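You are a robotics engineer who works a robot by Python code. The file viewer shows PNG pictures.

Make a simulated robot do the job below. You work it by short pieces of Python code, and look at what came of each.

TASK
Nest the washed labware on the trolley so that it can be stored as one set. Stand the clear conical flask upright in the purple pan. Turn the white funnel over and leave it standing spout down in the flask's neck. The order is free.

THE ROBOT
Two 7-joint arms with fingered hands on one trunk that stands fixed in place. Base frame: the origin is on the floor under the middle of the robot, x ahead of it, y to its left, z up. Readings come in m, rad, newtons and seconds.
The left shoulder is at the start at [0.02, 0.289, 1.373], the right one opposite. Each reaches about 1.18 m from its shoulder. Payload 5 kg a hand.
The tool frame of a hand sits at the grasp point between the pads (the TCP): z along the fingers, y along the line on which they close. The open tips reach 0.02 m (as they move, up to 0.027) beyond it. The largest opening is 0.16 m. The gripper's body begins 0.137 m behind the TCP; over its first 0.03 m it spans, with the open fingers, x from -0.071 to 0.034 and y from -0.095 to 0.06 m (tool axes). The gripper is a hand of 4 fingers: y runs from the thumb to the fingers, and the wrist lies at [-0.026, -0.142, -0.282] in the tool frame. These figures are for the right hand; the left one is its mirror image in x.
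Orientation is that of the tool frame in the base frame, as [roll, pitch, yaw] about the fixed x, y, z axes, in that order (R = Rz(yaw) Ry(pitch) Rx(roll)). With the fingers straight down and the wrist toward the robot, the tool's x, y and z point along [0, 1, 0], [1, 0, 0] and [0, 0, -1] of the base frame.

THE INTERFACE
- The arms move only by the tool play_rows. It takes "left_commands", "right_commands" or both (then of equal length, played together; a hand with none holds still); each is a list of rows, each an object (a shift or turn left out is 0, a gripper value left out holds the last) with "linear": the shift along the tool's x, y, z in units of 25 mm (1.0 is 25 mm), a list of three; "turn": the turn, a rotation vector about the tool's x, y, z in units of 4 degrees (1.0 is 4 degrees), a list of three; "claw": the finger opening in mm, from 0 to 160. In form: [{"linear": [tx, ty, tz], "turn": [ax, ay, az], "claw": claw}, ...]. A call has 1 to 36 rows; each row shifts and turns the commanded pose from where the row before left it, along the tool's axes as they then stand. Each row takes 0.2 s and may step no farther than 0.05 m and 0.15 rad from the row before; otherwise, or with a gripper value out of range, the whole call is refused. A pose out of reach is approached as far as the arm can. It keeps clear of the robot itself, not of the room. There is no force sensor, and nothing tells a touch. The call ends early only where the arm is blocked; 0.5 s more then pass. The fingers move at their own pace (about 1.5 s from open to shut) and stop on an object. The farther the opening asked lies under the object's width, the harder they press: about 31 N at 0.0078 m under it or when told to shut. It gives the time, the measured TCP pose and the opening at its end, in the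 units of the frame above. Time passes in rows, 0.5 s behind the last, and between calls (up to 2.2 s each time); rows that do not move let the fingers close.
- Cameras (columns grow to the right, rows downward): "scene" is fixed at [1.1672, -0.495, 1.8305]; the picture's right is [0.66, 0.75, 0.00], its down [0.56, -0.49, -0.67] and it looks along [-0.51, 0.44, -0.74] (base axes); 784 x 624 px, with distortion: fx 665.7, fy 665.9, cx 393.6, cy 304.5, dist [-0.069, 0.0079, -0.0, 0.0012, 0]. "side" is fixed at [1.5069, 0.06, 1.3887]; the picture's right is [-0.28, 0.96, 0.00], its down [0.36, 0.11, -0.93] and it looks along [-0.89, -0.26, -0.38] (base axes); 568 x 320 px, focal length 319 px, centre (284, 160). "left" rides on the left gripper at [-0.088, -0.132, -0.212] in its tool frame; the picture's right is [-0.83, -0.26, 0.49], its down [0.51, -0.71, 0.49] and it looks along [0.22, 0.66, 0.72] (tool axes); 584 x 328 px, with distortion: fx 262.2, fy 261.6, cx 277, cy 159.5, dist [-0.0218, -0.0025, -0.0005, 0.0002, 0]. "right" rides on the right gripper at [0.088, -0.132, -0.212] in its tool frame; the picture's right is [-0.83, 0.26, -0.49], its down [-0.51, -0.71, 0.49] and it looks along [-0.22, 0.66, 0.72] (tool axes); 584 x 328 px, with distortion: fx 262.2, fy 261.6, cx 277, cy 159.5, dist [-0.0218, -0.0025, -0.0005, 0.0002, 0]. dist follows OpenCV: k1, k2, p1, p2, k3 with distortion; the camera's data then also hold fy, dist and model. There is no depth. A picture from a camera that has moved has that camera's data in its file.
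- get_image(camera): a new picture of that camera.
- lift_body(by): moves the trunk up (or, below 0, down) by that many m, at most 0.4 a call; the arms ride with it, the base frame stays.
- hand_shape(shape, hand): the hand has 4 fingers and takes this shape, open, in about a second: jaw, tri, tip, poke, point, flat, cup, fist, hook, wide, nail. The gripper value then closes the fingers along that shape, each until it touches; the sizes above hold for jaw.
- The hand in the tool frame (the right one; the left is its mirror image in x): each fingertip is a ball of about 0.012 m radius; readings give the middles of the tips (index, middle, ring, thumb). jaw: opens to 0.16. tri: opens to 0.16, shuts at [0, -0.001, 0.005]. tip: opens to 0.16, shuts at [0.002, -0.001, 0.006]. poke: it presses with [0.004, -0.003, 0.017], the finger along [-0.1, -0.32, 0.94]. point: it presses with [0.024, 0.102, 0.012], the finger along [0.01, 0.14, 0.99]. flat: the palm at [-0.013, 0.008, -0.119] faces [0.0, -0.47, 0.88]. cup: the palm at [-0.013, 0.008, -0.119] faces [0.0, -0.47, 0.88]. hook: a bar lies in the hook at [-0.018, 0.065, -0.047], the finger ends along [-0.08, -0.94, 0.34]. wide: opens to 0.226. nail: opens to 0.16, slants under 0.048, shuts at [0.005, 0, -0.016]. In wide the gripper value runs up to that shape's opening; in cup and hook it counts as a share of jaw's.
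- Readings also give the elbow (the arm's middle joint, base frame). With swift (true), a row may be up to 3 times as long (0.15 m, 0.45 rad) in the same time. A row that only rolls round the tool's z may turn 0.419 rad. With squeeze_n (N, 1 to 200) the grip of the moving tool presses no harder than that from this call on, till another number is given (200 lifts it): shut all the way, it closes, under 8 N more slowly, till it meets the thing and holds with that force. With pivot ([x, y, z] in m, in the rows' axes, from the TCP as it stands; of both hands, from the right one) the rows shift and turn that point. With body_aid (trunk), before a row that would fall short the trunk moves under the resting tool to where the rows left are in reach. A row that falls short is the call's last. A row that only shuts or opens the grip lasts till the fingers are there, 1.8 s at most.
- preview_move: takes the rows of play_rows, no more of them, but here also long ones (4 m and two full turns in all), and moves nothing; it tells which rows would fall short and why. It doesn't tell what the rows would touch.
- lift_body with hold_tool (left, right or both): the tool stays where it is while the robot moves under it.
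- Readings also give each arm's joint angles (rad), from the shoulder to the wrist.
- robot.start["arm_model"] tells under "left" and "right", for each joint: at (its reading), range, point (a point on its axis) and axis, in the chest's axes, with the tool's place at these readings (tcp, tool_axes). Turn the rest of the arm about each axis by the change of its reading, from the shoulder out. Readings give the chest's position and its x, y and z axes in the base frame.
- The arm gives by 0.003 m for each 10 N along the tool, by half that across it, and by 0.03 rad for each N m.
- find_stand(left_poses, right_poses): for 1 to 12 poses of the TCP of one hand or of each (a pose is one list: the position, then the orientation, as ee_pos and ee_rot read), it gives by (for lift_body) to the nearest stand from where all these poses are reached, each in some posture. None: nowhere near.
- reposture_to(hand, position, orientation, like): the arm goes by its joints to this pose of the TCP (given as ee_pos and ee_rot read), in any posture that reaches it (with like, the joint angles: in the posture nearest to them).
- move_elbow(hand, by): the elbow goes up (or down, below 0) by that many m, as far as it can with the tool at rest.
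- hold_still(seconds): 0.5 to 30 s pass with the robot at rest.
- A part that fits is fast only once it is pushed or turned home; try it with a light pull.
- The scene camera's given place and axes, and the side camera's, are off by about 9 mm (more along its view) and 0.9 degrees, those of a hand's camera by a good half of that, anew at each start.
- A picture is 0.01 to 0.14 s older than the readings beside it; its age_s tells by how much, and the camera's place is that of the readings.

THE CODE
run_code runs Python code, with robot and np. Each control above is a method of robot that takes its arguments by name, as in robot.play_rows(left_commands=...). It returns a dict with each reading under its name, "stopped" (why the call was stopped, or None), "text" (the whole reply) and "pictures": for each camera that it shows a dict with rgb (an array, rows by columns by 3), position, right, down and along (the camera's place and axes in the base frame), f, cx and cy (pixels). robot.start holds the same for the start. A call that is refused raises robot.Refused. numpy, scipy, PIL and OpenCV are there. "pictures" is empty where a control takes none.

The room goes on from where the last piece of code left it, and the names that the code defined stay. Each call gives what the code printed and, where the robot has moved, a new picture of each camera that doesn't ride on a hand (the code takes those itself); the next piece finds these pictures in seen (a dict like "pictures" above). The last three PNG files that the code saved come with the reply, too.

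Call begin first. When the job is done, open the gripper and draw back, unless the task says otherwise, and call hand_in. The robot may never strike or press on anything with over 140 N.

Request:
begin()

```text
The code runs in /workdir/runs/start0.
time_s: 0.0
left_ee_pos: [0.7731, 0.0924, 1.2799]
left_ee_rot: [-3.141, 0.0, 1.573]
left_width: 0.1595
left_shape: jaw
left_fingertips: [[-0.0108, 0.0914, 0.0047], [0.0184, 0.0912, 0.006], [0.0482, 0.0927, 0.0003], [0.0, -0.0936, 0.0028]]
left_joint angles: [2.386, 0.304, 0.822, 1.585, 1.763, 0.88, -1.991]
left_elbow: [0.3367, 0.3993, 1.6715]
right_ee_pos: [0.5203, -0.4572, 1.3041]
right_ee_rot: [-3.138, -0.003, 1.571]
right_width: 0.1597
right_shape: jaw
right_fingertips: [[0.0108, 0.0911, 0.0049], [-0.019, 0.0914, 0.0059], [-0.0474, 0.0922, 0.0003], [0.0, -0.093, 0.0028]]
right_joint angles: [2.855, -0.309, -0.796, 2.199, -1.847, 0.817, 1.604]
right_elbow: [0.1636, -0.1765, 1.7817]
trunk travel left (down, up): [-0.375, 0.315]
chest position: [0.0098, 0.0001, 1.3725]
chest axes: [[1.0, 0.0004, -0.0069], [-0.0004, 1.0, 0.0007], [0.0069, -0.0007, 1.0]]
at 0 s; pictures: scene, side
```

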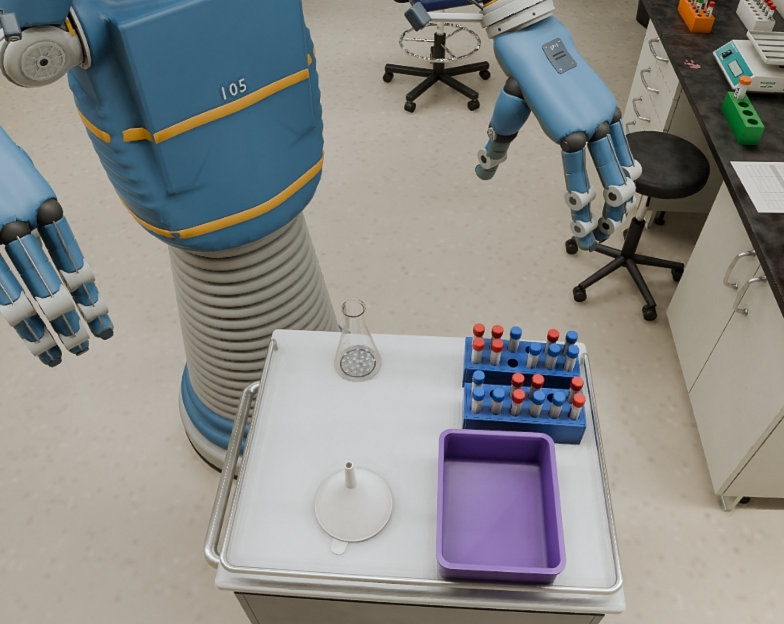

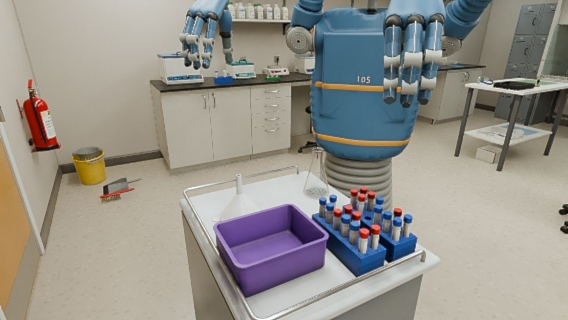

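```python
from PIL import Image
import cv2, json
print(robot.start.keys())
for k,v in robot.start.items():
    if k not in('pictures','text'): print(k,v)
P={}
for c in ['scene','side','left','right']:
    r=robot.get_image(camera=c)
    p=r['pictures'][c]; P[c]=p
    print(c,{k:v for k,v in p.items() if k!='rgb'})
def save(p,name,box=None,s=1):
    im=Image.fromarray(p['rgb'])
    if box: im=im.crop(box)
    im=im.resize((int(im.width*s),int(im.height*s)),Image.LANCZOS)
    im.save(name)
save(P['scene'],'a.png',(200,280,640,624),3)
save(P['left'],'l.png',None,2)
save(P['right'],'r.png',None,2)
```

```text
dict_keys(['stopped', 'text', 'time_s', 'left_ee_pos', 'left_ee_rot', 'left_width', 'left_shape', 'left_fingertips', 'left_joint angles', 'left_elbow', 'right_ee_pos', 'right_ee_rot', 'right_width', 'right_shape', 'right_fingertips', 'right_joint angles', 'right_elbow', 'trunk travel left (down, up)', 'chest position', 'chest axes', 'pictures', 'arm_model'])
stopped None
time_s 0.0
left_ee_pos [0.7731, 0.0924, 1.2799]
left_ee_rot [-3.141, 0.0, 1.573]
left_width 0.1595
left_shape jaw
left_fingertips [[-0.0108, 0.0914, 0.0047], [0.0184, 0.0912, 0.006], [0.0482, 0.0927, 0.0003], [0.0, -0.0936, 0.0028]]
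left_joint angles [2.386, 0.304, 0.822, 1.585, 1.763, 0.88, -1.991]
left_elbow [0.3367, 0.3993, 1.6715]
right_ee_pos [0.5203, -0.4572, 1.3041]
right_ee_rot [-3.138, -0.003, 1.571]
right_width 0.1597
right_shape jaw
right_fingertips [[0.0108, 0.0911, 0.0049], [-0.019, 0.0914, 0.0059], [-0.0474, 0.0922, 0.0003], [0.0, -0.093, 0.0028]]
right_joint angles [2.855, -0.309, -0.796, 2.199, -1.847, 0.817, 1.604]
right_elbow [0.1636, -0.1765, 1.7817]
trunk travel left (down, up) [-0.375, 0.315]
chest position [0.0098, 0.0001, 1.3725]
chest axes [[1.0, 0.0004, -0.0069], [-0.0004, 1.0, 0.0007], [0.0069, -0.0007, 1.0]]
arm_model {'left': {'at': [2.38621, 0.30421, 0.82275, 1.58406, 1.76243, 0.88017, -1.99107], 'range': [[-1.15192, 2.96706], [-0.40143, 2.56563], [-2.56563, 2.56563], [0.03491, 2.51327], [-2.86234, 2.86234], [-2.00713, 2.00713], [-3.00197, 3.00197]], 'point': [[0.0106, 0.2092, 0.0009], [0.0106, 0.29, 0.0008], [0.0977, 0.3303, 0.0946], [0.3234, 0.4, 0.3029], [0.4306, 0.3171, 0.2859], [0.61, 0.1196, 0.1986], [0.6437, 0.1196, 0.1551]], 'axis': [[0.0, -1.0, 0.0007], [-0.7326, 0.0005, 0.6806], [-0.6494, -0.3, -0.6988], [0.3984, 0.6485, -0.6487], [-0.6391, 0.7035, 0.3108], [0.7217, 0.4089, 0.5585], [-0.6121, 0.0002, 0.7908]], 'slides': [False, False, False, False, False, False, False], 'tcp': [0.7561, 0.0931, -0.0814], 'tool_axes': [[-0.0006, 1.0, -0.0007], [0.9999, 0.0006, 0.0129], [0.0129, -0.0007, -0.9999]]}, 'right': {'at': [2.85518, -0.30857, -0.795, 2.19981, -1.84691, 0.81751, 1.60361], 'range': [[-1.15192, 2.96706], [-0.40143, 2.56563], [-2.56563, 2.56563], [0.03491, 2.51327], [-2.86234, 2.86234], [-2.00713, 2.00713], [-3.00197, 3.00197]], 'point': [[0.0106, -0.2073, 0.0012], [0.0106, -0.2881, 0.0012], [0.0458, -0.2473, 0.124], [0.1535, -0.1756, 0.4112], [0.2336, -0.2772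, 0.3677], [0.3566, -0.4818, 0.22], [0.3902, -0.4818, 0.1765]], 'axis': [[0.0, -1.0, 0.0007], [0.9612, -0.0002, -0.2759], [0.2628, 0.3043, 0.9156], [0.6275, 0.6669, -0.4018], [0.438, -0.729, -0.526], [0.7904, 0.0335, 0.6117], [0.612, -0.0001, -0.7909]], 'slides': [False, False, False, False, False, False, False], 'tcp': [0.5026, -0.4555, -0.0601], 'tool_axes': [[-0.0005, 1.0, -0.0005], [0.9999, 0.0005, 0.0128], [0.0128, -0.0005, -0.9999]]}}
scene {'position': array([ 1.1672, -0.495 ,  1.8305]), 'right': array([0.6596, 0.7516, 0.    ]), 'down': array([ 0.5565, -0.4884, -0.6722]), 'along': array([-0.5052,  0.4434, -0.7404]), 'f': 665.7, 'cx': 393.6, 'cy': 304.5, 'fy': 665.9, 'dist': array([-0.069 ,  0.0079, -0.    ,  0.0012,  0.    ]), 'model': 'radial', 'age_s': 0.054}
side {'position': array([1.5069, 0.06  , 1.3887]), 'right': array([-0.2844,  0.9587,  0.    ]), 'down': array([ 0.3595,  0.1066, -0.927 ]), 'along': array([-0.8888, -0.2636, -0.375 ]), 'f': 319.0, 'cx': 284.0, 'cy': 160.0, 'age_s': 0.054}
left {'position': array([0.6418, 0.0038, 1.4915]), 'right': array([-0.2591, -0.8346, -0.4862]), 'down': array([-0.7109,  0.5055, -0.4888]), 'along': array([ 0.6538,  0.219 , -0.7243]), 'f': 262.2, 'cx': 277.0, 'cy': 159.5, 'fy': 261.6, 'dist': array([-0.0218, -0.0025, -0.0005,  0.0002,  0.    ]), 'model': 'radial', 'age_s': 0.029}
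right {'position': array([ 0.3888, -0.3698,  1.5158]), 'right': array([ 0.26  , -0.8357,  0.4838]), 'down': array([-0.7103, -0.505 , -0.4903]), 'along': array([ 0.654 , -0.2162, -0.7249]), 'f': 262.2, 'cx': 277.0, 'cy': 159.5, 'fy': 261.6, 'dist': array([-0.0218, -0.0025, -0.0005,  0.0002,  0.    ]), 'model': 'radial', 'age_s': 0.052}
at 0 s; pictures: a.png, l.png, r.png
```

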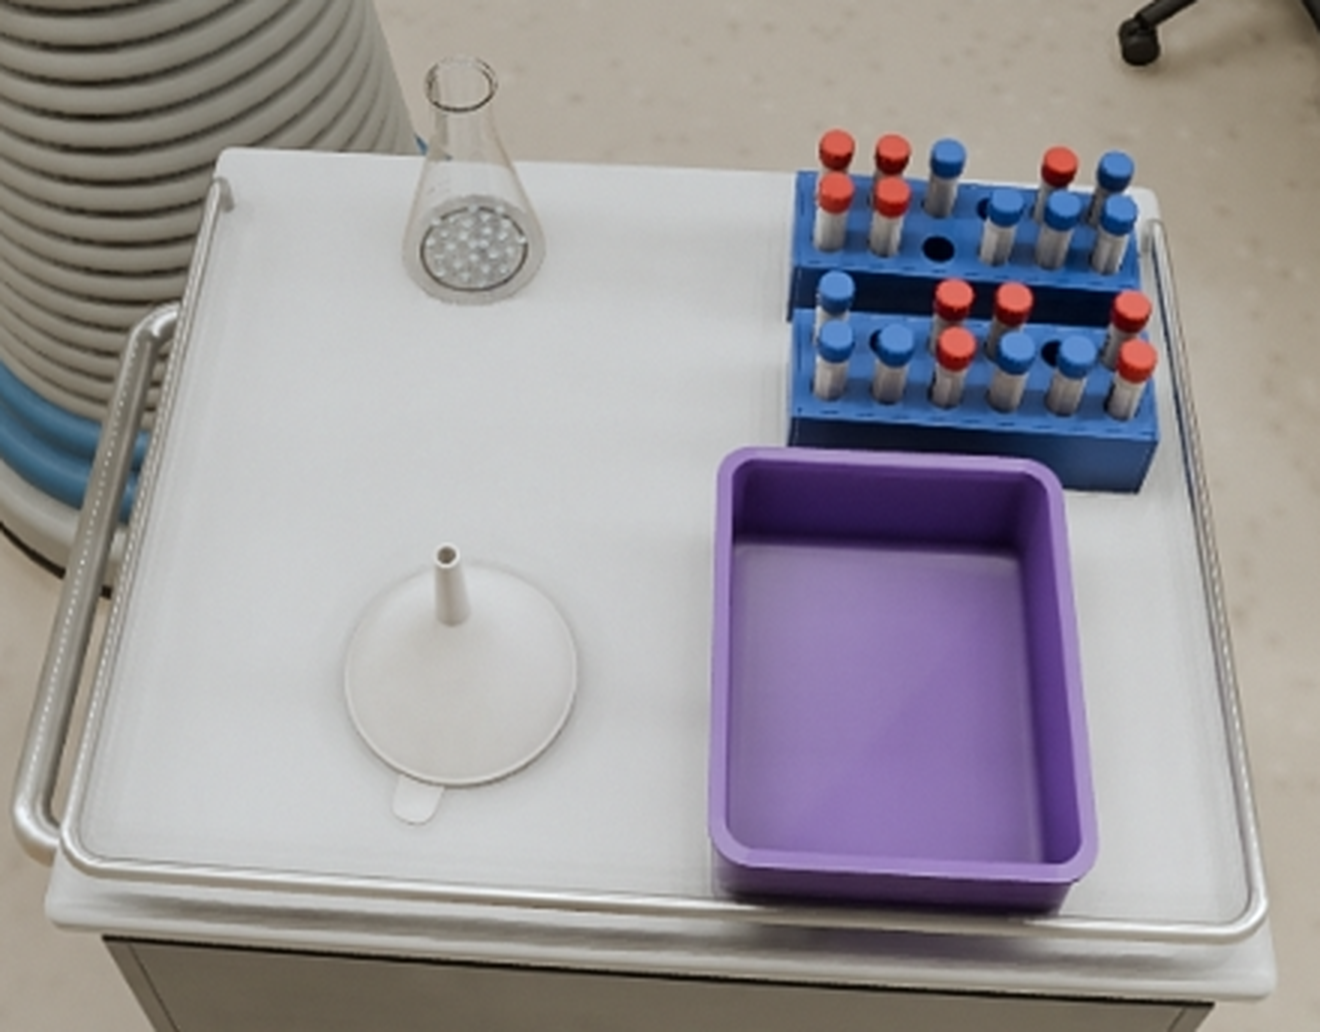

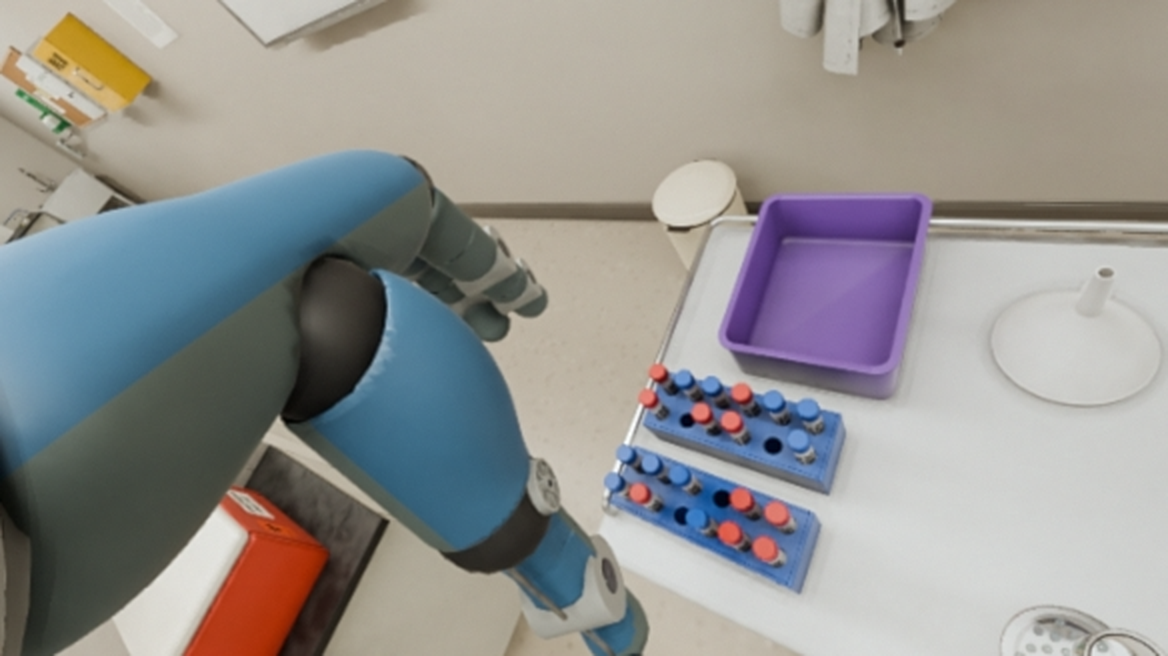

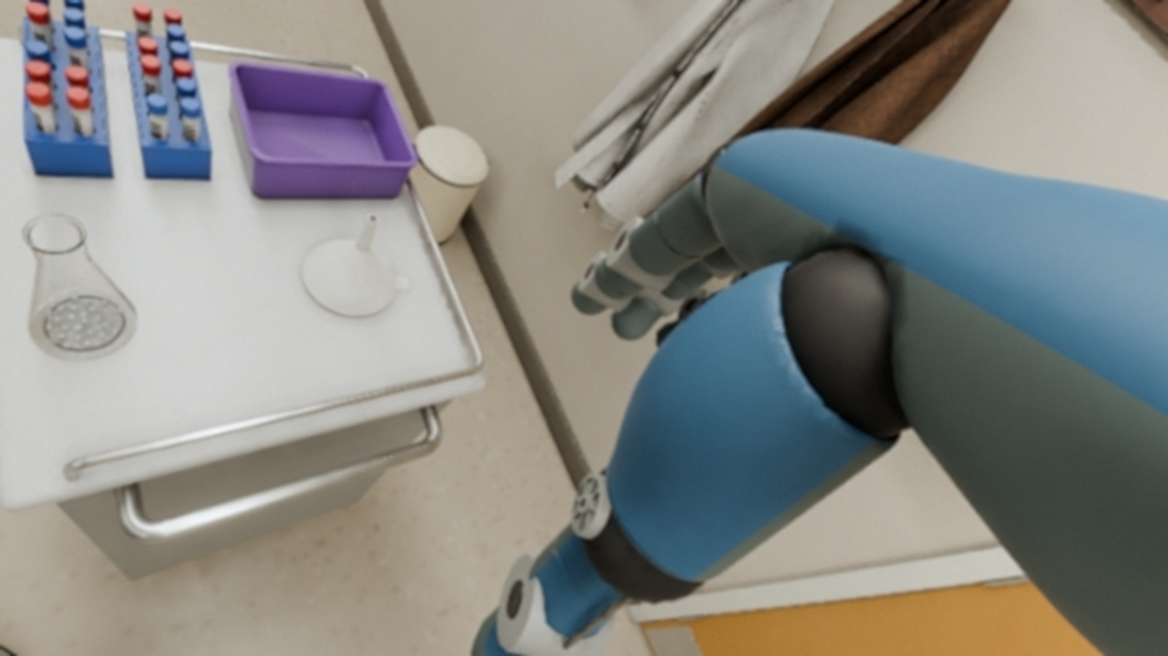

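```python
from scipy.spatial.transform import Rotation as Rot
def Kd(p):
    K=np.array([[p['f'],0,p['cx']],[0,p.get('fy',p['f']),p['cy']],[0,0,1.]])
    d=np.array(p.get('dist',np.zeros(5)),float)
    return K,d
def ray(p,u,v):
    K,d=Kd(p)
    x,y=cv2.undistortPoints(np.array([[[u,v]]],float),K,d)[0,0]
    w=x*np.array(p['right'])+y*np.array(p['down'])+np.array(p['along'])
    return np.array(p['position']),w/np.linalg.norm(w)
def proj(p,X):
    K,d=Kd(p)
    X=np.atleast_2d(X)-np.array(p['position'])
    C=np.stack([X@p['right'],X@p['down'],X@p['along']],1)
    uv,_=cv2.projectPoints(C,np.zeros(3),np.zeros(3),K,d)
    return uv[:,0]
def tri(obs):
    A=np.zeros((3,3));b=np.zeros(3)
    for p,u,v in obs:
        o,w=ray(p,u,v);M=np.eye(3)-np.outer(w,w);A+=M;b+=M@o
    X=np.linalg.solve(A,b)
    return X,[np.round(proj(p,X)[0]-[u,v],1) for p,u,v in obs]
def onz(p,u,v,z):
    o,w=ray(p,u,v);return o+w*(z-o[2])/w[2]
from PIL import ImageDraw
def grid(p,name,box,s,step=10,pts=None):
    im=Image.fromarray(p['rgb']).crop(box)
    im=im.resize((int(im.width*s),int(im.height*s)),Image.BICUBIC)
    d=ImageDraw.Draw(im)
    for u in range((box[0]//step+1)*step,box[2],step):
        x=(u-box[0]+.5)*s; d.line([x,0,x,8],fill='red'); d.text((x+2,8),str(u),fill='red')
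    for v in range((box[1]//step+1)*step,box[3],step):
        y=(v-box[1]+.5)*s; d.line([0,y,8,y],fill='red'); d.text((10,y-4),str(v),fill='red')
    if pts is not None:
        for u,v in proj(p,pts):
            x=(u-box[0]+.5)*s;y=(v-box[1]+.5)*s
            d.ellipse([x-1.5,y-1.5,x+1.5,y+1.5],fill='lime')
    im.save(name)
grid(P['side'],'a.png',(170,130,450,320),5)
grid(P['scene'],'b.png',(290,280,420,570),5)
grid(P['right'],'r.png',(0,0,260,260),5)
```

```text
at 0 s; pictures: a.png, b.png, r.png
```

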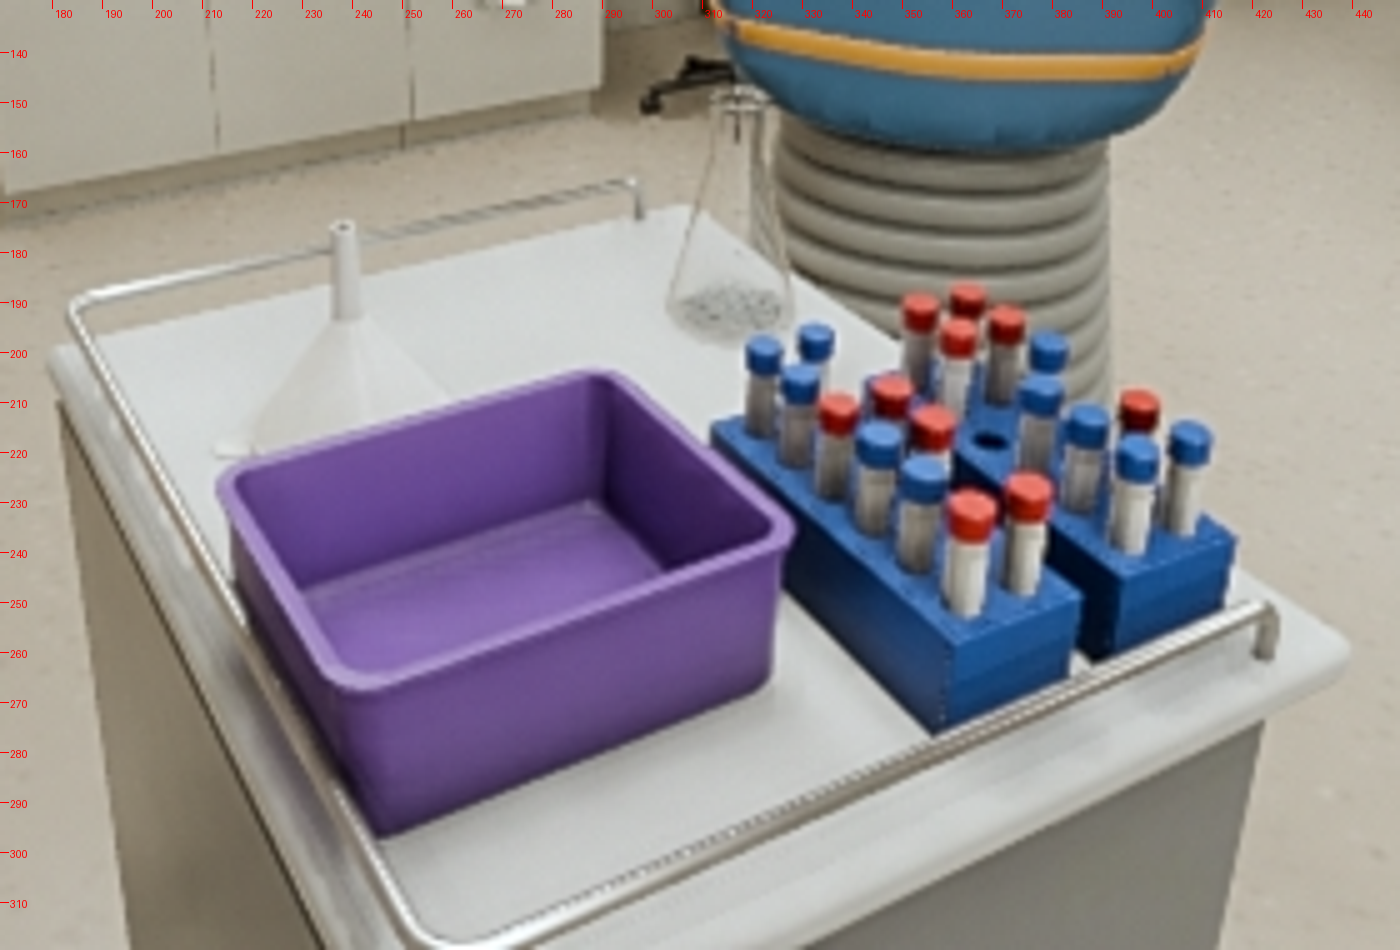

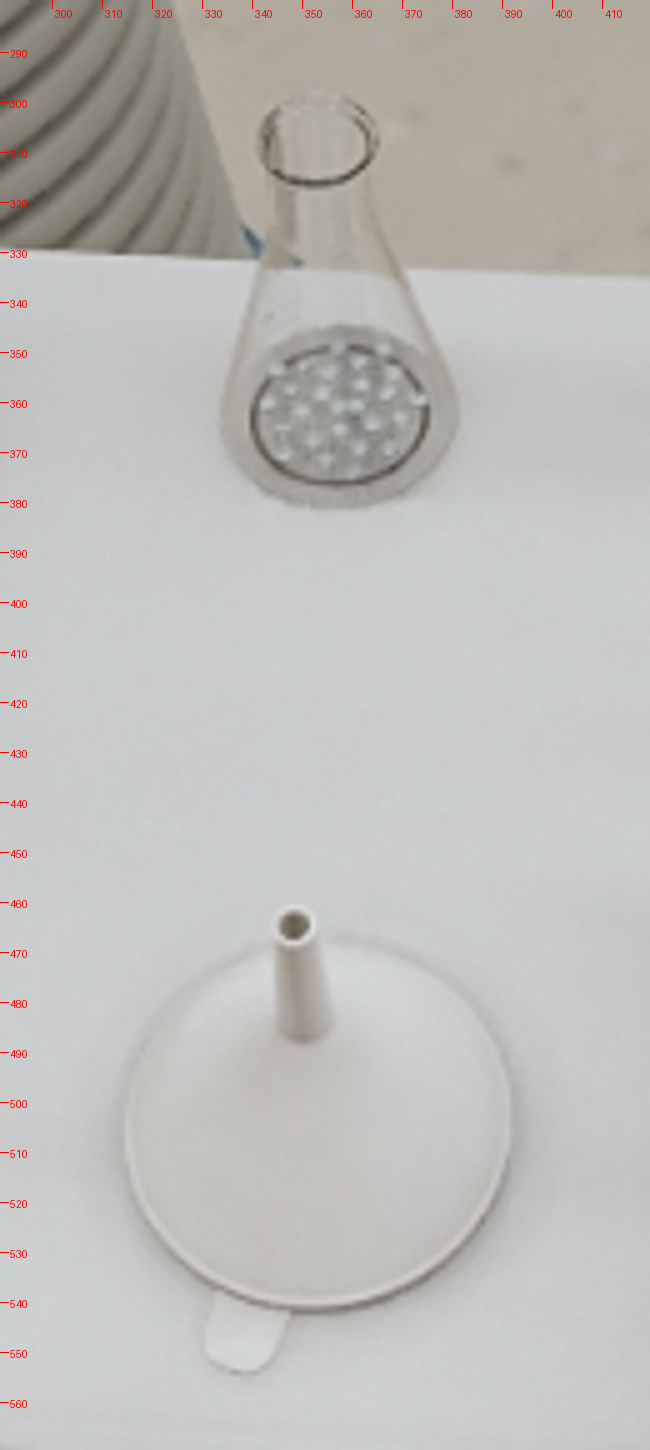

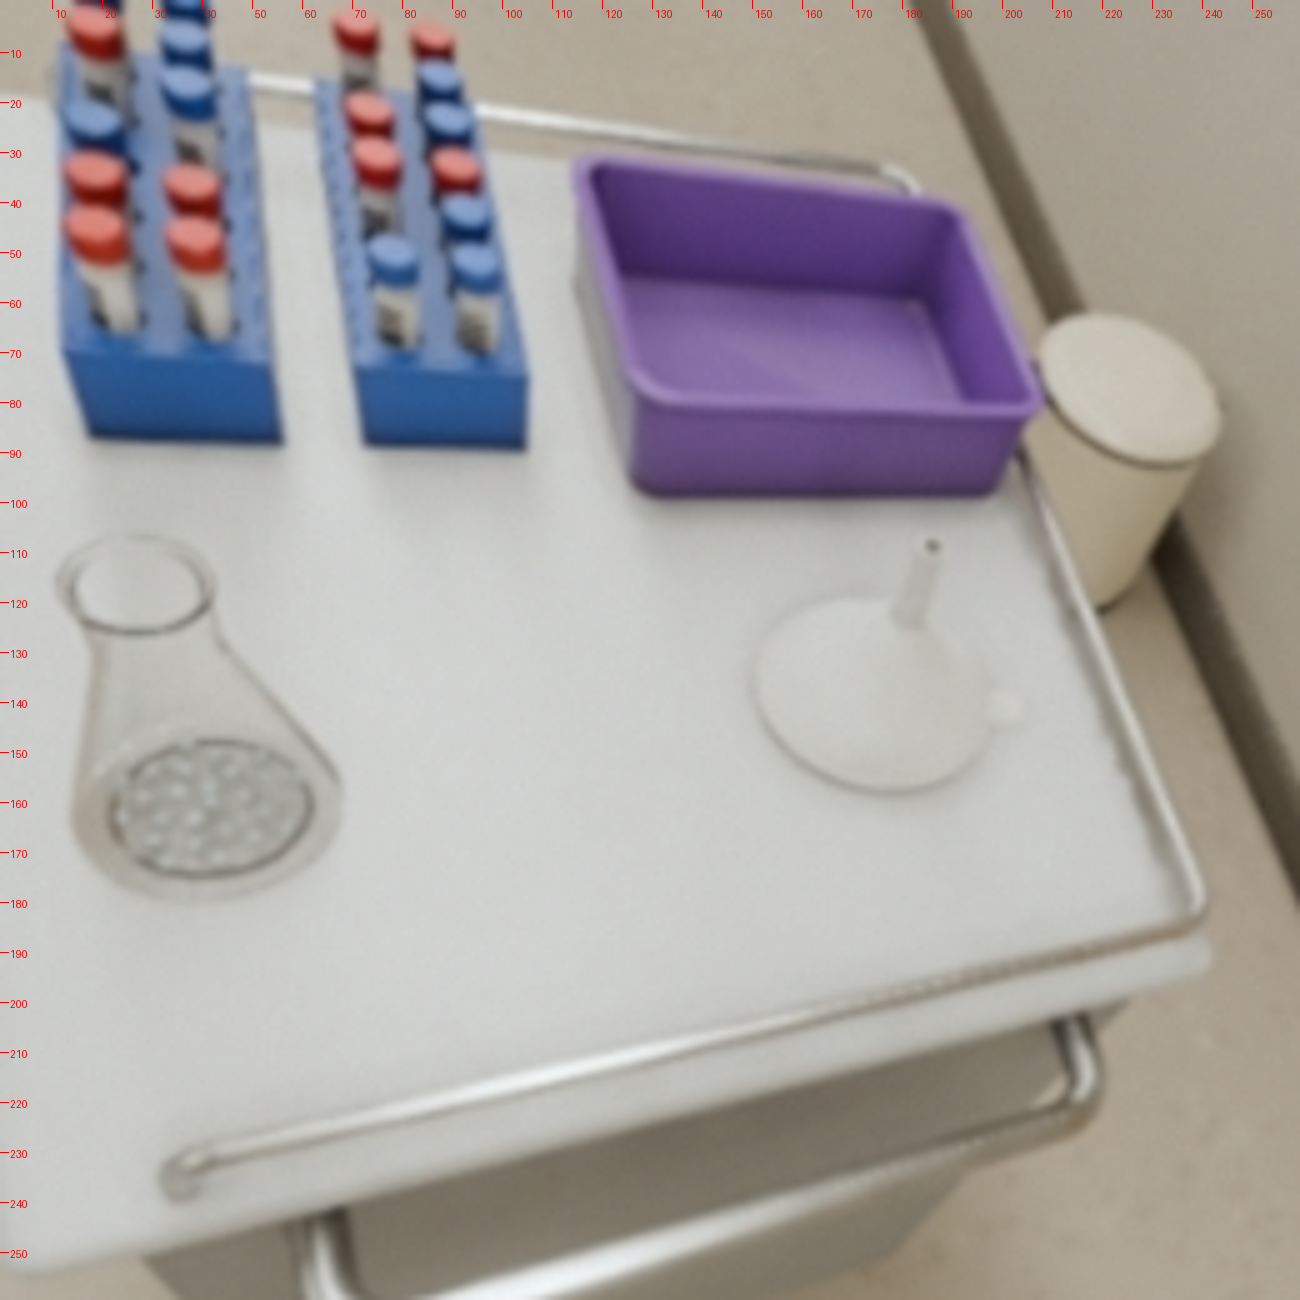

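```python
S,D,L,R_=P['scene'],P['side'],P['left'],P['right']
print('spout tip',tri([(S,348.3,464.5),(D,238,174.8),(R_,186,108.7),(L,552,136)]))
print('spout tip hand',tri([(R_,186,108.7),(L,552,136)]))
print('spout base',tri([(S,350.3,484),(D,238.5,192),(R_,181,123),(L,545,153)]))
print('flask mouth',tri([(S,353,307.5),(D,317.5,149),(R_,26.5,116.5)]))
print('flask base',tri([(S,357.5,362.5),(D,315.5,192),(R_,41.5,161.5)]))
print('funnel base',tri([(S,353,503.5),(R_,174,138.5),(L,538,173)]))
print('tab',tri([(S,338,548),(R_,200.5,141),(D,216,219)]))
# pan rim corners
print(tri([(S,443,431.5),(R_,128,78.5),(D,289,204),(L,443,185)]))
print(tri([(S,550,436),(R_,116.5,32),(D,327,235),(L,362,169)]))
print(tri([(S,563,570),(R_,191,41.5),(D,240,267),(L,385,98)]))
print(tri([(S,440,565),(R_,206,81),(D,214.5,225),(L,464,99)]))
print('rack corner',tri([(R_,72,88),(S,463,429)]))
```

```text
spout tip (array([ 0.80730935, -0.26575535,  1.04213923]), [array([-4.4,  6.4]), array([ 2.8, -1.5]), array([-0.1, -0.8]), array([-2.4,  0.1])])
spout tip hand (array([ 0.80518786, -0.26723617,  1.04287848]), [array([ 0.1, -0.1]), array([0. , 0.2])])
spout base (array([ 0.80695147, -0.26725852,  0.99022805]), [array([-5.2,  5.6]), array([ 2.9, -1.2]), array([ 0.4, -1.1]), array([-3. ,  0.5])])
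flask mouth (array([ 0.60448435, -0.09209219,  1.05948579]), [array([-3.4,  2.4]), array([ 3.1, -0.7]), array([ 3.8, -0.4])])
flask base (array([ 0.60337986, -0.09135789,  0.91341517]), [array([-3.8,  3.4]), array([ 3.4, -0.9]), array([ 2.7, -1. ])])
funnel base (array([ 0.80113802, -0.26353412,  0.92880821]), [array([-6. ,  1.4]), array([-0.2, -1.8]), array([-3.9,  1.4])])
tab (array([ 0.84345147, -0.3209051 ,  0.91783632]), [array([-3.7,  6.9]), array([-0.5, -1.2]), array([ 3. , -1.1])])
(array([ 0.83501079, -0.11535827,  0.99592074]), [array([-3.3,  5.7]), array([1.7, 0.5]), array([ 4.3, -2.1]), array([-1.7, -0.3])])
(array([ 0.94285894, -0.00857468,  0.99983994]), [array([-3.8,  5.9]), array([0.6, 0.9]), array([ 2.4, -2.9]), array([-3.5, -0. ])])
(array([ 1.08163147, -0.1433035 ,  0.99786906]), [array([-2.2,  8. ]), array([-0.7,  0.5]), array([ 3.2, -3.4]), array([-2. , -0.5])])
(array([ 0.97211009, -0.25174564,  0.99578451]), [array([-3.,  6.]), array([0.2, 0.6]), array([ 3.1, -2.2]), array([-3. , -0.1])])
rack corner (array([ 0.80140068, -0.00842591,  0.88705508]), [array([6.1, 4.9]), array([ 5.8, -7.9])])
at 0 s; pictures: none, as the robot has not moved
```

```python
ST=dict(robot.start)
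def upd(r):
    ST.update({k:v for k,v in r.items() if k not in('pictures',)})
    if r.get('stopped'): print('STOPPED',r['stopped'])
    return r
def pose(h):
    return np.array(ST[h+'_ee_pos']),Rot.from_euler('xyz',ST[h+'_ee_rot']).as_matrix()
def show(h):
    print(h,ST[h+'_ee_pos'],ST[h+'_ee_rot'],'w',ST[h+'_width'],'q',ST[h+'_joint angles'],'elb',ST[h+'_elbow'],'chest',ST['chest position'])
def play(h,rows,**k):
    return upd(robot.play_rows(**{h+'_commands':rows},**k))
def claw(h,w,**k):
    return play(h,[{'claw':w}],**k)
def pic(c):
    r=upd(robot.get_image(camera=c));p=r['pictures'][c]
    if c in('left','right'): p['tool']=pose(c)
    return p
for c in('left','right'): P[c]['tool']=pose(c)
r=upd(robot.hand_shape(shape='tri',hand='right'));print(r['text'])
for w in[120,80,50,35,12]:
    r=claw('right',w);print(w,ST['right_width'],ST['right_fingertips'])
save(pic('right'),'r.png',None,2)
```

```text
time_s: 0.9
left_ee_pos: [0.7727, 0.092, 1.2799]
left_ee_rot: [-3.139, -0.002, 1.573]
left_width: 0.1595
left_shape: jaw
left_fingertips: [[-0.0108, 0.0914, 0.0047], [0.0184, 0.0912, 0.006], [0.0482, 0.0927, 0.0003], [0.0, -0.0936, 0.0028]]
left_joint angles: [2.386, 0.304, 0.824, 1.585, 1.763, 0.881, -1.991]
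left_elbow: [0.3367, 0.3993, 1.6715]
right_ee_pos: [0.5201, -0.4568, 1.3045]
right_ee_rot: [-3.138, -0.003, 1.57]
right_width: 0.1579
right_shape: tri
right_fingertips: [[0.0157, 0.0912, 0.0047], [-0.0166, 0.0915, 0.0063], [-0.0441, -0.0116, -0.0845], [0.0, -0.093, 0.0028]]
right_joint angles: [2.855, -0.311, -0.794, 2.199, -1.848, 0.819, 1.607]
right_elbow: [0.1659, -0.1762, 1.7809]
trunk travel left (down, up): [-0.375, 0.315]
chest position: [0.0097, 0.0001, 1.3725]
chest axes: [[1.0, 0.0, -0.0067], [0.0, 1.0, 0.0007], [0.0067, -0.0007, 1.0]]
120 0.1214 [[0.015, 0.0712, 0.007], [-0.015, 0.0724, 0.0059], [-0.0451, -0.0105, -0.0865], [0.0005, -0.0742, 0.0045]]
80 0.0799 [[0.0152, 0.0526, 0.0057], [-0.0156, 0.0517, 0.0063], [-0.0444, -0.0118, -0.0863], [0.0005, -0.0542, 0.0044]]
50 0.0483 [[0.0151, 0.0373, 0.0064], [-0.0154, 0.0372, 0.0061], [-0.0449, -0.0113, -0.0875], [-0.0001, -0.0382, 0.0048]]
35 0.0359 [[0.0151, 0.029, 0.0057], [-0.0152, 0.0295, 0.006], [-0.0449, -0.0113, -0.0875], [-0.0011, -0.0308, 0.0041]]
12 0.0092 [[0.0152, 0.0178, 0.0074], [-0.0152, 0.0164, 0.0062], [-0.0449, -0.0113, -0.0875], [-0.0008, -0.0177, 0.0036]]
at 9 s; pictures: scene, side, r.png
```

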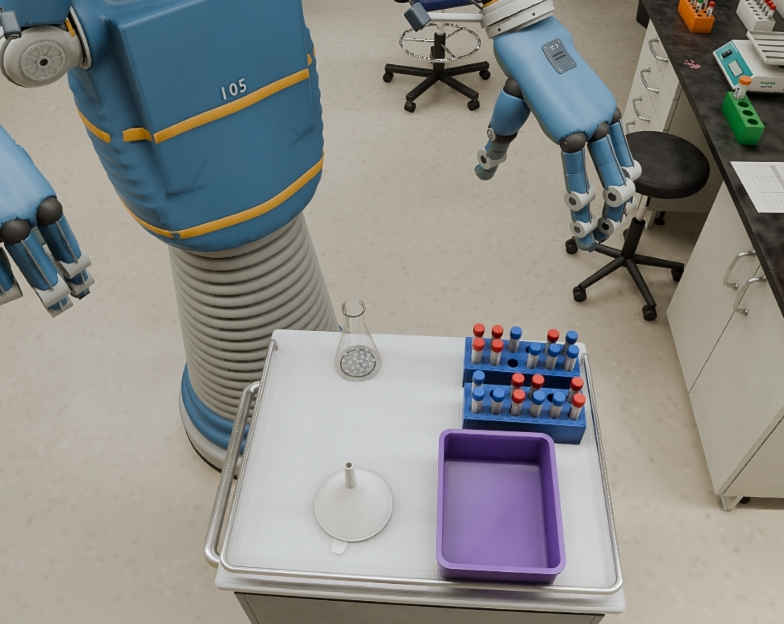

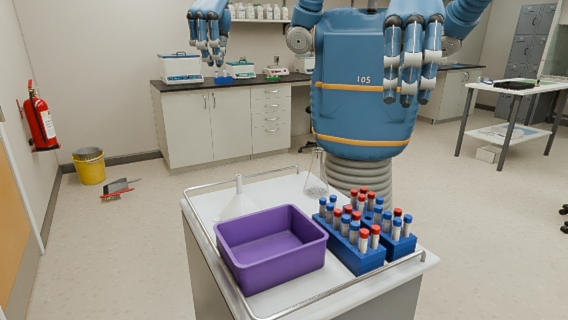

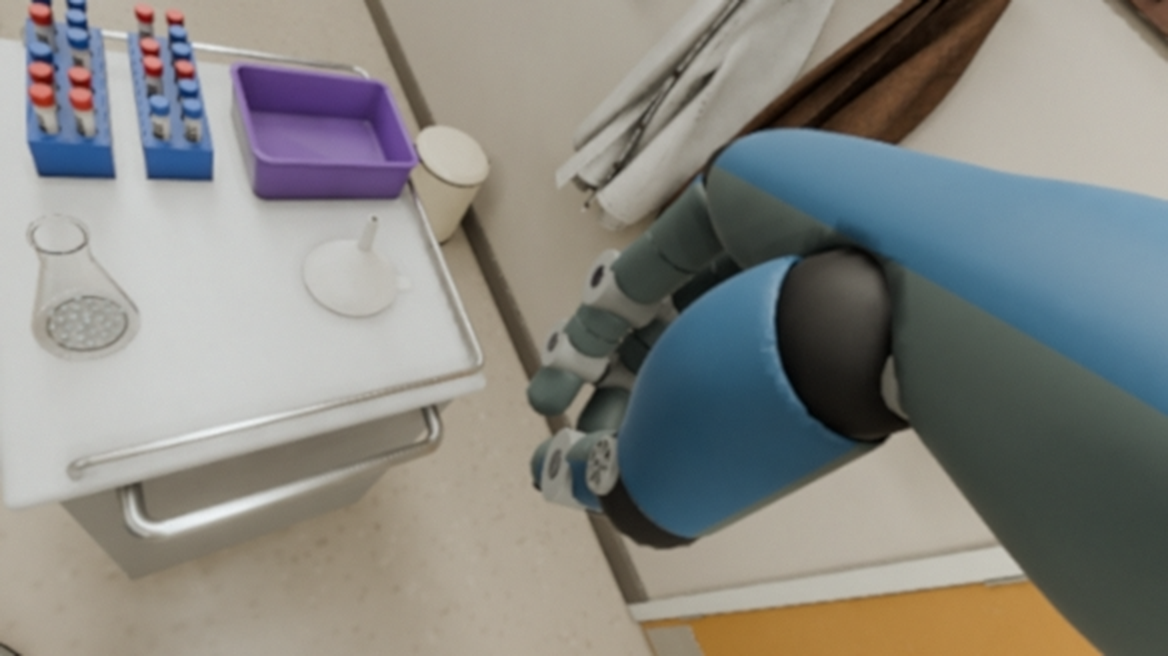

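```python
from scipy.optimize import least_squares
AM=robot.start['arm_model']
def fk(h,q,chest=None,full=False):
    m=AM[h];Rm=np.eye(3);t=np.zeros(3);pts=[]
    for i in range(7):
        a=np.array(m['axis'][i]);a=a/np.linalg.norm(a);p=np.array(m['point'][i])
        pts.append(Rm@p+t)
        Ri=Rot.from_rotvec(a*(q[i]-m['at'][i])).as_matrix()
        t=Rm@(p-Ri@p)+t;Rm=Rm@Ri
    p=Rm@np.array(m['tcp'])+t;Rt=Rm@np.array(m['tool_axes']).T
    C=np.array(ST['chest axes']).T;c=np.array(ST['chest position'] if chest is None else chest)
    if full: return C@p+c,C@Rt,np.array([C@x+c for x in pts])
    return C@p+c,C@Rt
def ik(h,p,Rt,q0,chest=None,wreg=0.01):
    lo,hi=np.array(AM[h]['range']).T
    q0=np.clip(q0,lo+.021,hi-.021)
    def f(q):
        pp,RR=fk(h,q,chest)
        return np.r_[(pp-p)*10,Rot.from_matrix(RR@Rt.T).as_rotvec()*2,wreg*(q-q0)]
    s=least_squares(f,q0,bounds=(lo+.02,hi-.02))
    return s.x,np.linalg.norm(s.fun[:3])/10,np.linalg.norm(s.fun[3:6])/2
RD=np.array([[0,1,0],[1,0,0],[0,0,-1.]])
def Rz(d): return Rot.from_euler('z',d,degrees=True).as_matrix()
def Ry(d): return Rot.from_euler('y',d,degrees=True).as_matrix()
def Rx(d): return Rot.from_euler('x',d,degrees=True).as_matrix()
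def eul(Rm): return Rot.from_matrix(Rm).as_euler('xyz').tolist()
def mkrows(p0,R0,p1,R1,v=0.02,w=0.08,n=None,ease=True):
    p1=np.array(p1,float)
    rv=Rot.from_matrix(R0.T@R1).as_rotvec()
    if n is None:
        n=max(1,int(np.ceil(max(np.linalg.norm(p1-p0)/v,np.linalg.norm(rv)/w))))
        if ease and n>=3: n+=2
    wt=np.ones(n)
    if ease and n>=5: wt[[0,-1]]=.3;wt[[1,-2]]=.7
    s=np.r_[0,np.cumsum(wt)/wt.sum()]
    rows=[]
    for i in range(n):
        Ra=R0@Rot.from_rotvec(rv*s[i]).as_matrix();ds=s[i+1]-s[i]
        rows.append({'linear':(Ra.T@(p1-p0)*ds/0.025).tolist(),'turn':(np.degrees(rv*ds)/4).tolist()})
    return rows
def go(h,p1,R1=None,v=0.025,w=0.09,prev=False,**k):
    p0,R0=pose(h)
    if R1 is None:R1=R0
    rows=mkrows(p0,R0,p1,R1,v,w)
    if prev:
        print(robot.preview_move(**{h+'_commands':mkrows(p0,R0,p1,R1,n=min(30,len(rows)),ease=False)})['text']);return
    for i in range(0,len(rows),36):
        r=play(h,rows[i:i+36],**k)
        if r.get('stopped'):break
    p,Rm=pose(h)
    print(h,'at',p,'err',np.round(p-p1,4),'ang',round(np.degrees(np.linalg.norm(Rot.from_matrix(Rm.T@R1).as_rotvec())),2),'w',ST[h+'_width'])
    return r
print(fk('right',ST['right_joint angles'],full=True))
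claw('right',100)
go('right',[0.55,-0.33,1.25],RD,prev=True)
go('right',[0.55,-0.33,1.25],RD);show('right')
V=[P['right']];V.append(pic('right'));save(V[-1],'r.png',None,2)
```

```text
(array([ 0.51050494, -0.45391624,  1.30938362]), array([[-0.00118614,  0.99999851,  0.0034522 ],
       [ 0.99999777,  0.00116802,  0.00201018],
       [ 0.00201264,  0.00345482, -0.99999743]]), array([[ 0.02040816, -0.20720084,  1.37348281],
       [ 0.02040826, -0.28800084,  1.37342625],
       [ 0.05618072, -0.24684878,  1.49594607],
       [ 0.16522103, -0.1743244 ,  1.78243998],
       [ 0.2450399 , -0.27605202,  1.73871668],
       [ 0.36714453, -0.48101877,  1.59077578],
       [ 0.40033713, -0.48088669,  1.54696272]]))
every row is in reach
right fingertips at the last pose, as now bent (base frame): [[0.612, -0.315, 1.244], [0.612, -0.346, 1.244], [0.539, -0.376, 1.336], [0.486, -0.331, 1.244]]
right at [ 0.5482 -0.3303  1.2517] err [-0.0018 -0.0003  0.0017] ang 0.24 w 0.0989
right [0.5482, -0.3303, 1.2517] [-3.141, 0.004, 1.572] w 0.0989 q [2.978, -0.267, -0.342, 2.299, -1.763, 0.435, 1.724] elb [0.1254, -0.1828, 1.7959] chest [0.0097, -0.0006, 1.372]
at 13 s; pictures: scene, side, r.png
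```

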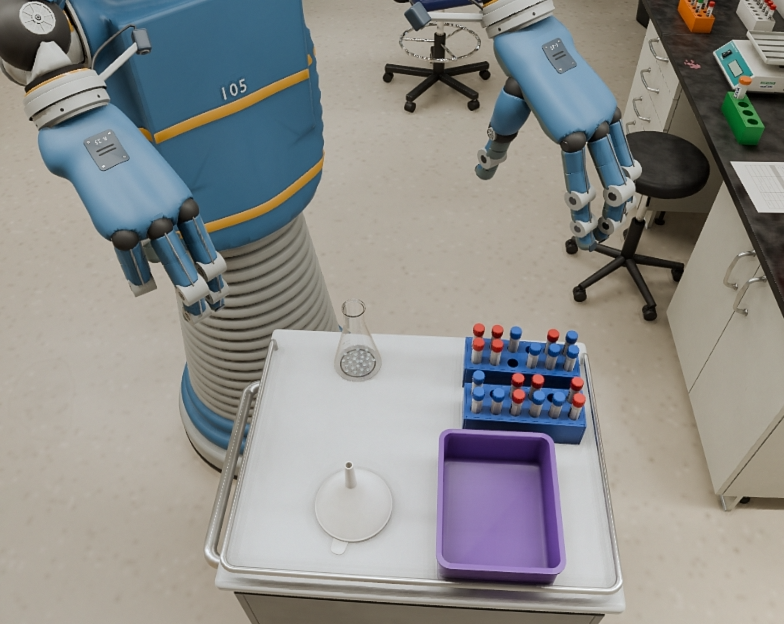

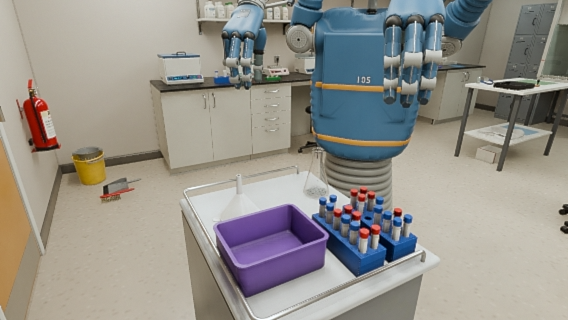

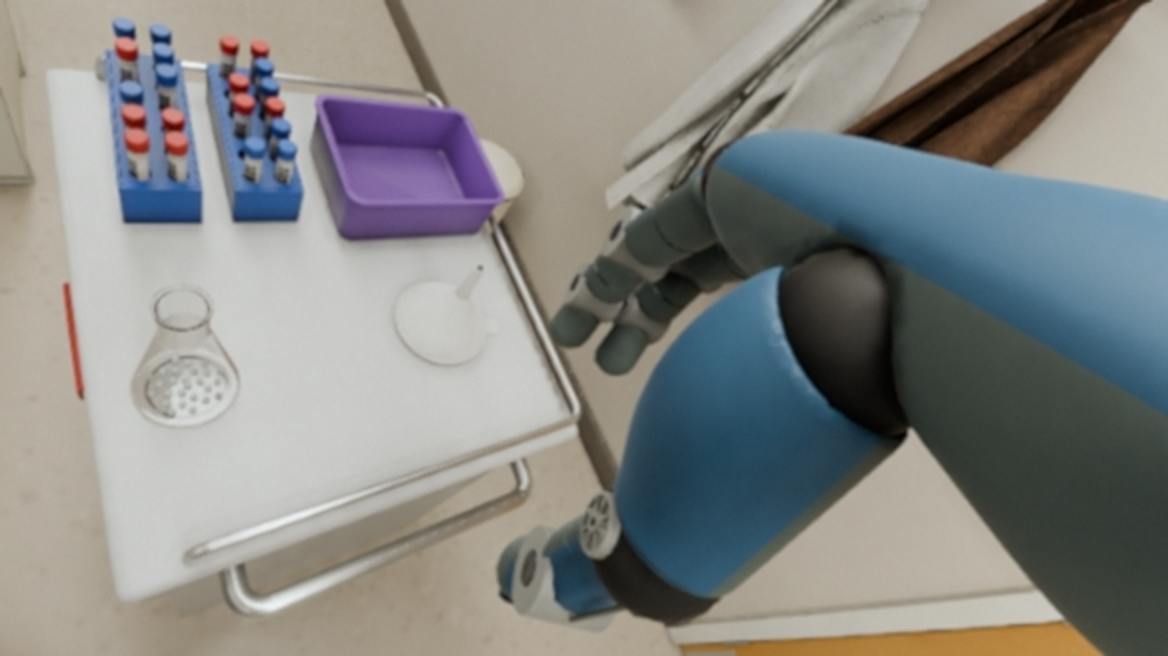

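```python
np.set_printoptions(precision=4,suppress=True,linewidth=150)
def sols(h,p,Rt,n=25,chest=None):
    lo,hi=np.array(AM[h]['range']).T;rng=np.random.default_rng(0);out=[]
    for i in range(n):
        q,e,a=ik(h,np.array(p),Rt,rng.uniform(lo,hi)*.8,chest,wreg=0.002)
        if e<.002 and a<.01: out.append((min((q-lo).min(),(hi-q).min()),q,fk(h,q,chest,True)[2][3]))
    out.sort(key=lambda x:-x[0])
    return out
for nm,h,p,Rt in [('flask','right',[.604,-.092,1.045],RD),('pan','right',[.955,-.13,1.05],RD),('spout','right',[.805,-.267,1.01],RD),
   ('hoR','right',[.70,-.05,1.33],Rx(120)@RD),('hoL','left',[.70,.02,1.37],Rx(-60)@RD),('placeL','left',[.94,-.12,1.13],Rz(-25)@RD),
   ('spoutL','left',[.805,-.267,1.01],Rz(-35)@RD),('placeR','right',[.955,-.13,1.13],RD)]:
    o=sols(h,p,Rt,15);print(nm,len(o))
    for m,q,e in o[:5]:print('  ',round(m,2),np.round(q,2),np.round(e,2))
```

```text
flask 10
   0.38 [ 1.95  0.52  1.03  2.14 -2.17 -1.17  1.81] [ 0.4  -0.49  1.51]
   0.37 [ 2.17  0.37  0.78  2.14  1.01  0.94 -1.17] [ 0.39 -0.43  1.59]
   0.37 [ 2.08  0.44  0.88  2.14  1.    1.04 -1.24] [ 0.39 -0.46  1.56]
   0.37 [ 2.12  0.41  0.83  2.14  1.01  0.99 -1.21] [ 0.39 -0.44  1.57]
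   0.37 [ 1.7   0.61  1.31  2.14  0.9   1.36 -1.49] [ 0.4  -0.52  1.42]
pan 11
   0.64 [ 1.67  0.24  1.2   0.9   1.4   0.87 -2.31] [ 0.46 -0.36  1.41]
   0.61 [ 1.74  0.21  1.03  0.9  -1.6  -0.8   0.84] [ 0.46 -0.35  1.43]
   0.58 [ 1.79  0.17  0.89  0.9   1.67  0.73 -2.31] [ 0.46 -0.34  1.45]
   0.55 [ 1.82  0.15  0.81  0.9  -1.38 -0.69  0.83] [ 0.46 -0.33  1.46]
   0.49 [ 1.87  0.09  0.64  0.9   1.95  0.61 -2.35] [ 0.46 -0.31  1.48]
spout 10
   0.91 [ 2.02  0.55  0.68  1.61  1.21  0.6  -1.81] [ 0.39 -0.5   1.52]
   0.9 [ 1.96  0.61  0.79  1.61 -1.96 -0.68  1.28] [ 0.38 -0.52  1.49]
   0.88 [ 1.92  0.63  0.85  1.61 -1.98 -0.72  1.26] [ 0.38 -0.53  1.48]
   0.87 [ 1.48  0.77  1.52  1.61  0.96  1.06 -2.13] [ 0.36 -0.58  1.34]
   0.78 [ 2.13  0.38  0.42  1.61  1.28  0.4  -1.67] [ 0.39 -0.44  1.57]
hoR 9
   0.67 [ 1.24  0.86  1.52  1.84 -1.61  0.66  1.64] [ 0.32 -0.6   1.27]
   0.67 [ 1.42  0.84  1.29  1.84 -1.52  0.79  1.64] [ 0.34 -0.6   1.32]
   0.67 [ 1.49  0.82  1.2   1.84 -1.49  0.84  1.64] [ 0.35 -0.6   1.33]
   0.67 [ 1.71  0.73  0.88  1.84 -1.37  1.03  1.68] [ 0.37 -0.57  1.4 ]
   0.67 [ 1.7   0.74  0.9   1.84  1.76 -1.02 -1.47] [ 0.37 -0.57  1.4 ]
hoL 11
   0.59 [ 1.62  0.88  1.78  1.92  1.37  0.66 -1.57] [0.33 0.61 1.39]
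   0.59 [ 2.17  0.82  1.07  1.92 -1.61 -0.27  1.67] [0.3  0.6  1.54]
   0.59 [ 2.08  0.85  1.19  1.92 -1.65 -0.34  1.66] [0.31 0.6  1.52]
   0.59 [ 1.93  0.88  1.39  1.92 -1.69 -0.45  1.63] [0.31 0.61 1.48]
   0.54 [ 2.43  0.67  0.7   1.92 -0.58 -0.01  0.8 ] [0.28 0.55 1.63]
placeL 5
   0.09 [ 1.64 -0.31  1.3   0.16 -1.3  -0.94  0.04] [0.44 0.12 1.39]
   0.09 [ 1.65 -0.31  1.21  0.16 -1.2  -0.93  0.03] [0.44 0.12 1.39]
   0.08 [ 1.66 -0.32  1.03  0.16 -1.02 -0.92  0.03] [0.44 0.12 1.39]
   0.07 [ 1.68 -0.33  0.75  0.16 -0.71 -0.9   0.01] [0.44 0.12 1.39]
   0.04 [ 1.7  -0.36  0.38  0.16 -0.31 -0.88 -0.03] [0.44 0.12 1.39]
spoutL 8
   0.18 [ 1.51 -0.22  1.43  0.77  1.32  0.85 -2.64] [0.45 0.16 1.34]
   0.18 [ 1.39 -0.22  1.71  0.77  1.06  0.97 -2.7 ] [0.44 0.16 1.3 ]
   0.15 [ 1.62 -0.25  1.18  0.77 -1.56 -0.74  0.52] [0.45 0.15 1.38]
   0.14 [ 1.25 -0.27  2.07  0.77  0.73  1.1  -2.82] [0.43 0.14 1.25]
   0.12 [ 1.22 -0.28  2.14  0.77  0.67  1.12 -2.84] [0.42 0.14 1.25]
placeR 10
   0.63 [ 1.75  0.25  1.26  0.9   1.44  0.97 -2.37] [ 0.46 -0.37  1.44]
   0.62 [ 1.82  0.22  1.09  0.9  -1.55 -0.89  0.77] [ 0.45 -0.36  1.47]
   0.59 [ 1.87  0.19  0.94  0.9   1.73  0.82 -2.38] [ 0.45 -0.34  1.49]
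   0.56 [ 1.9   0.16  0.85  0.9  -1.32 -0.78  0.75] [ 0.45 -0.33  1.5 ]
   0.49 [ 1.97  0.09  0.63  0.9  -1.08 -0.68  0.7 ] [ 0.44 -0.31  1.52]
at 13 s; pictures: none, as the robot has not moved
```

```python
VL=[P['left']]
go('left',[0.72,0.12,1.22],Rz(-30)@RD);show('left');VL.append(pic('left'))
go('left',[0.62,0.30,1.25],Rz(-60)@RD);show('left');VL.append(pic('left'))
go('left',[0.62,0.40,1.28],Rz(-10)@RD);show('left')
upd(robot.move_elbow(hand='right',by=-0.12));show('right')
save(VL[1],'a.png',None,2);save(VL[2],'b.png',None,2)
```

```text
left at [0.7185 0.12   1.2214] err [-0.0015  0.      0.0014] ang 0.15 w 0.1595
left [0.7185, 0.12, 1.2214] [3.14, 0.001, 1.049] w 0.1595 q [2.285, 0.576, 0.901, 1.77, 1.754, 0.689, -2.543] elb [0.3277, 0.5098, 1.6124] chest [0.0084, 0.0008, 1.3712]
left at [0.6674 0.214  1.2369] err [ 0.0474 -0.086  -0.0131] ang 14.58 w 0.1596
left [0.6674, 0.214, 1.2369] [-3.141, -0.001, 0.778] w 0.1596 q [1.599, 0.922, 1.885, 1.836, 1.583, 1.248, -3.0] elb [0.3178, 0.6272, 1.3916] chest [0.0092, 0.0011, 1.3702]
left at [0.6205 0.3976 1.2777] err [ 0.0005 -0.0024 -0.0023] ang 0.69 w 0.1596
left [0.6205, 0.3976, 1.2777] [3.136, 0.009, 1.402] w 0.1596 q [1.684, 1.246, 1.901, 2.016, 1.424, 1.407, -2.531] elb [0.1904, 0.7025, 1.405] chest [0.0083, 0.003, 1.3728]
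right [0.5489, -0.328, 1.2518] [3.138, 0.006, 1.574] w 0.0989 q [2.941, -0.342, -0.401, 2.3, -1.677, 0.524, 1.665] elb [0.133, -0.1512, 1.7843] chest [0.0082, 0.0035, 1.3725]
at 22 s; pictures: scene, side, a.png, b.png
```

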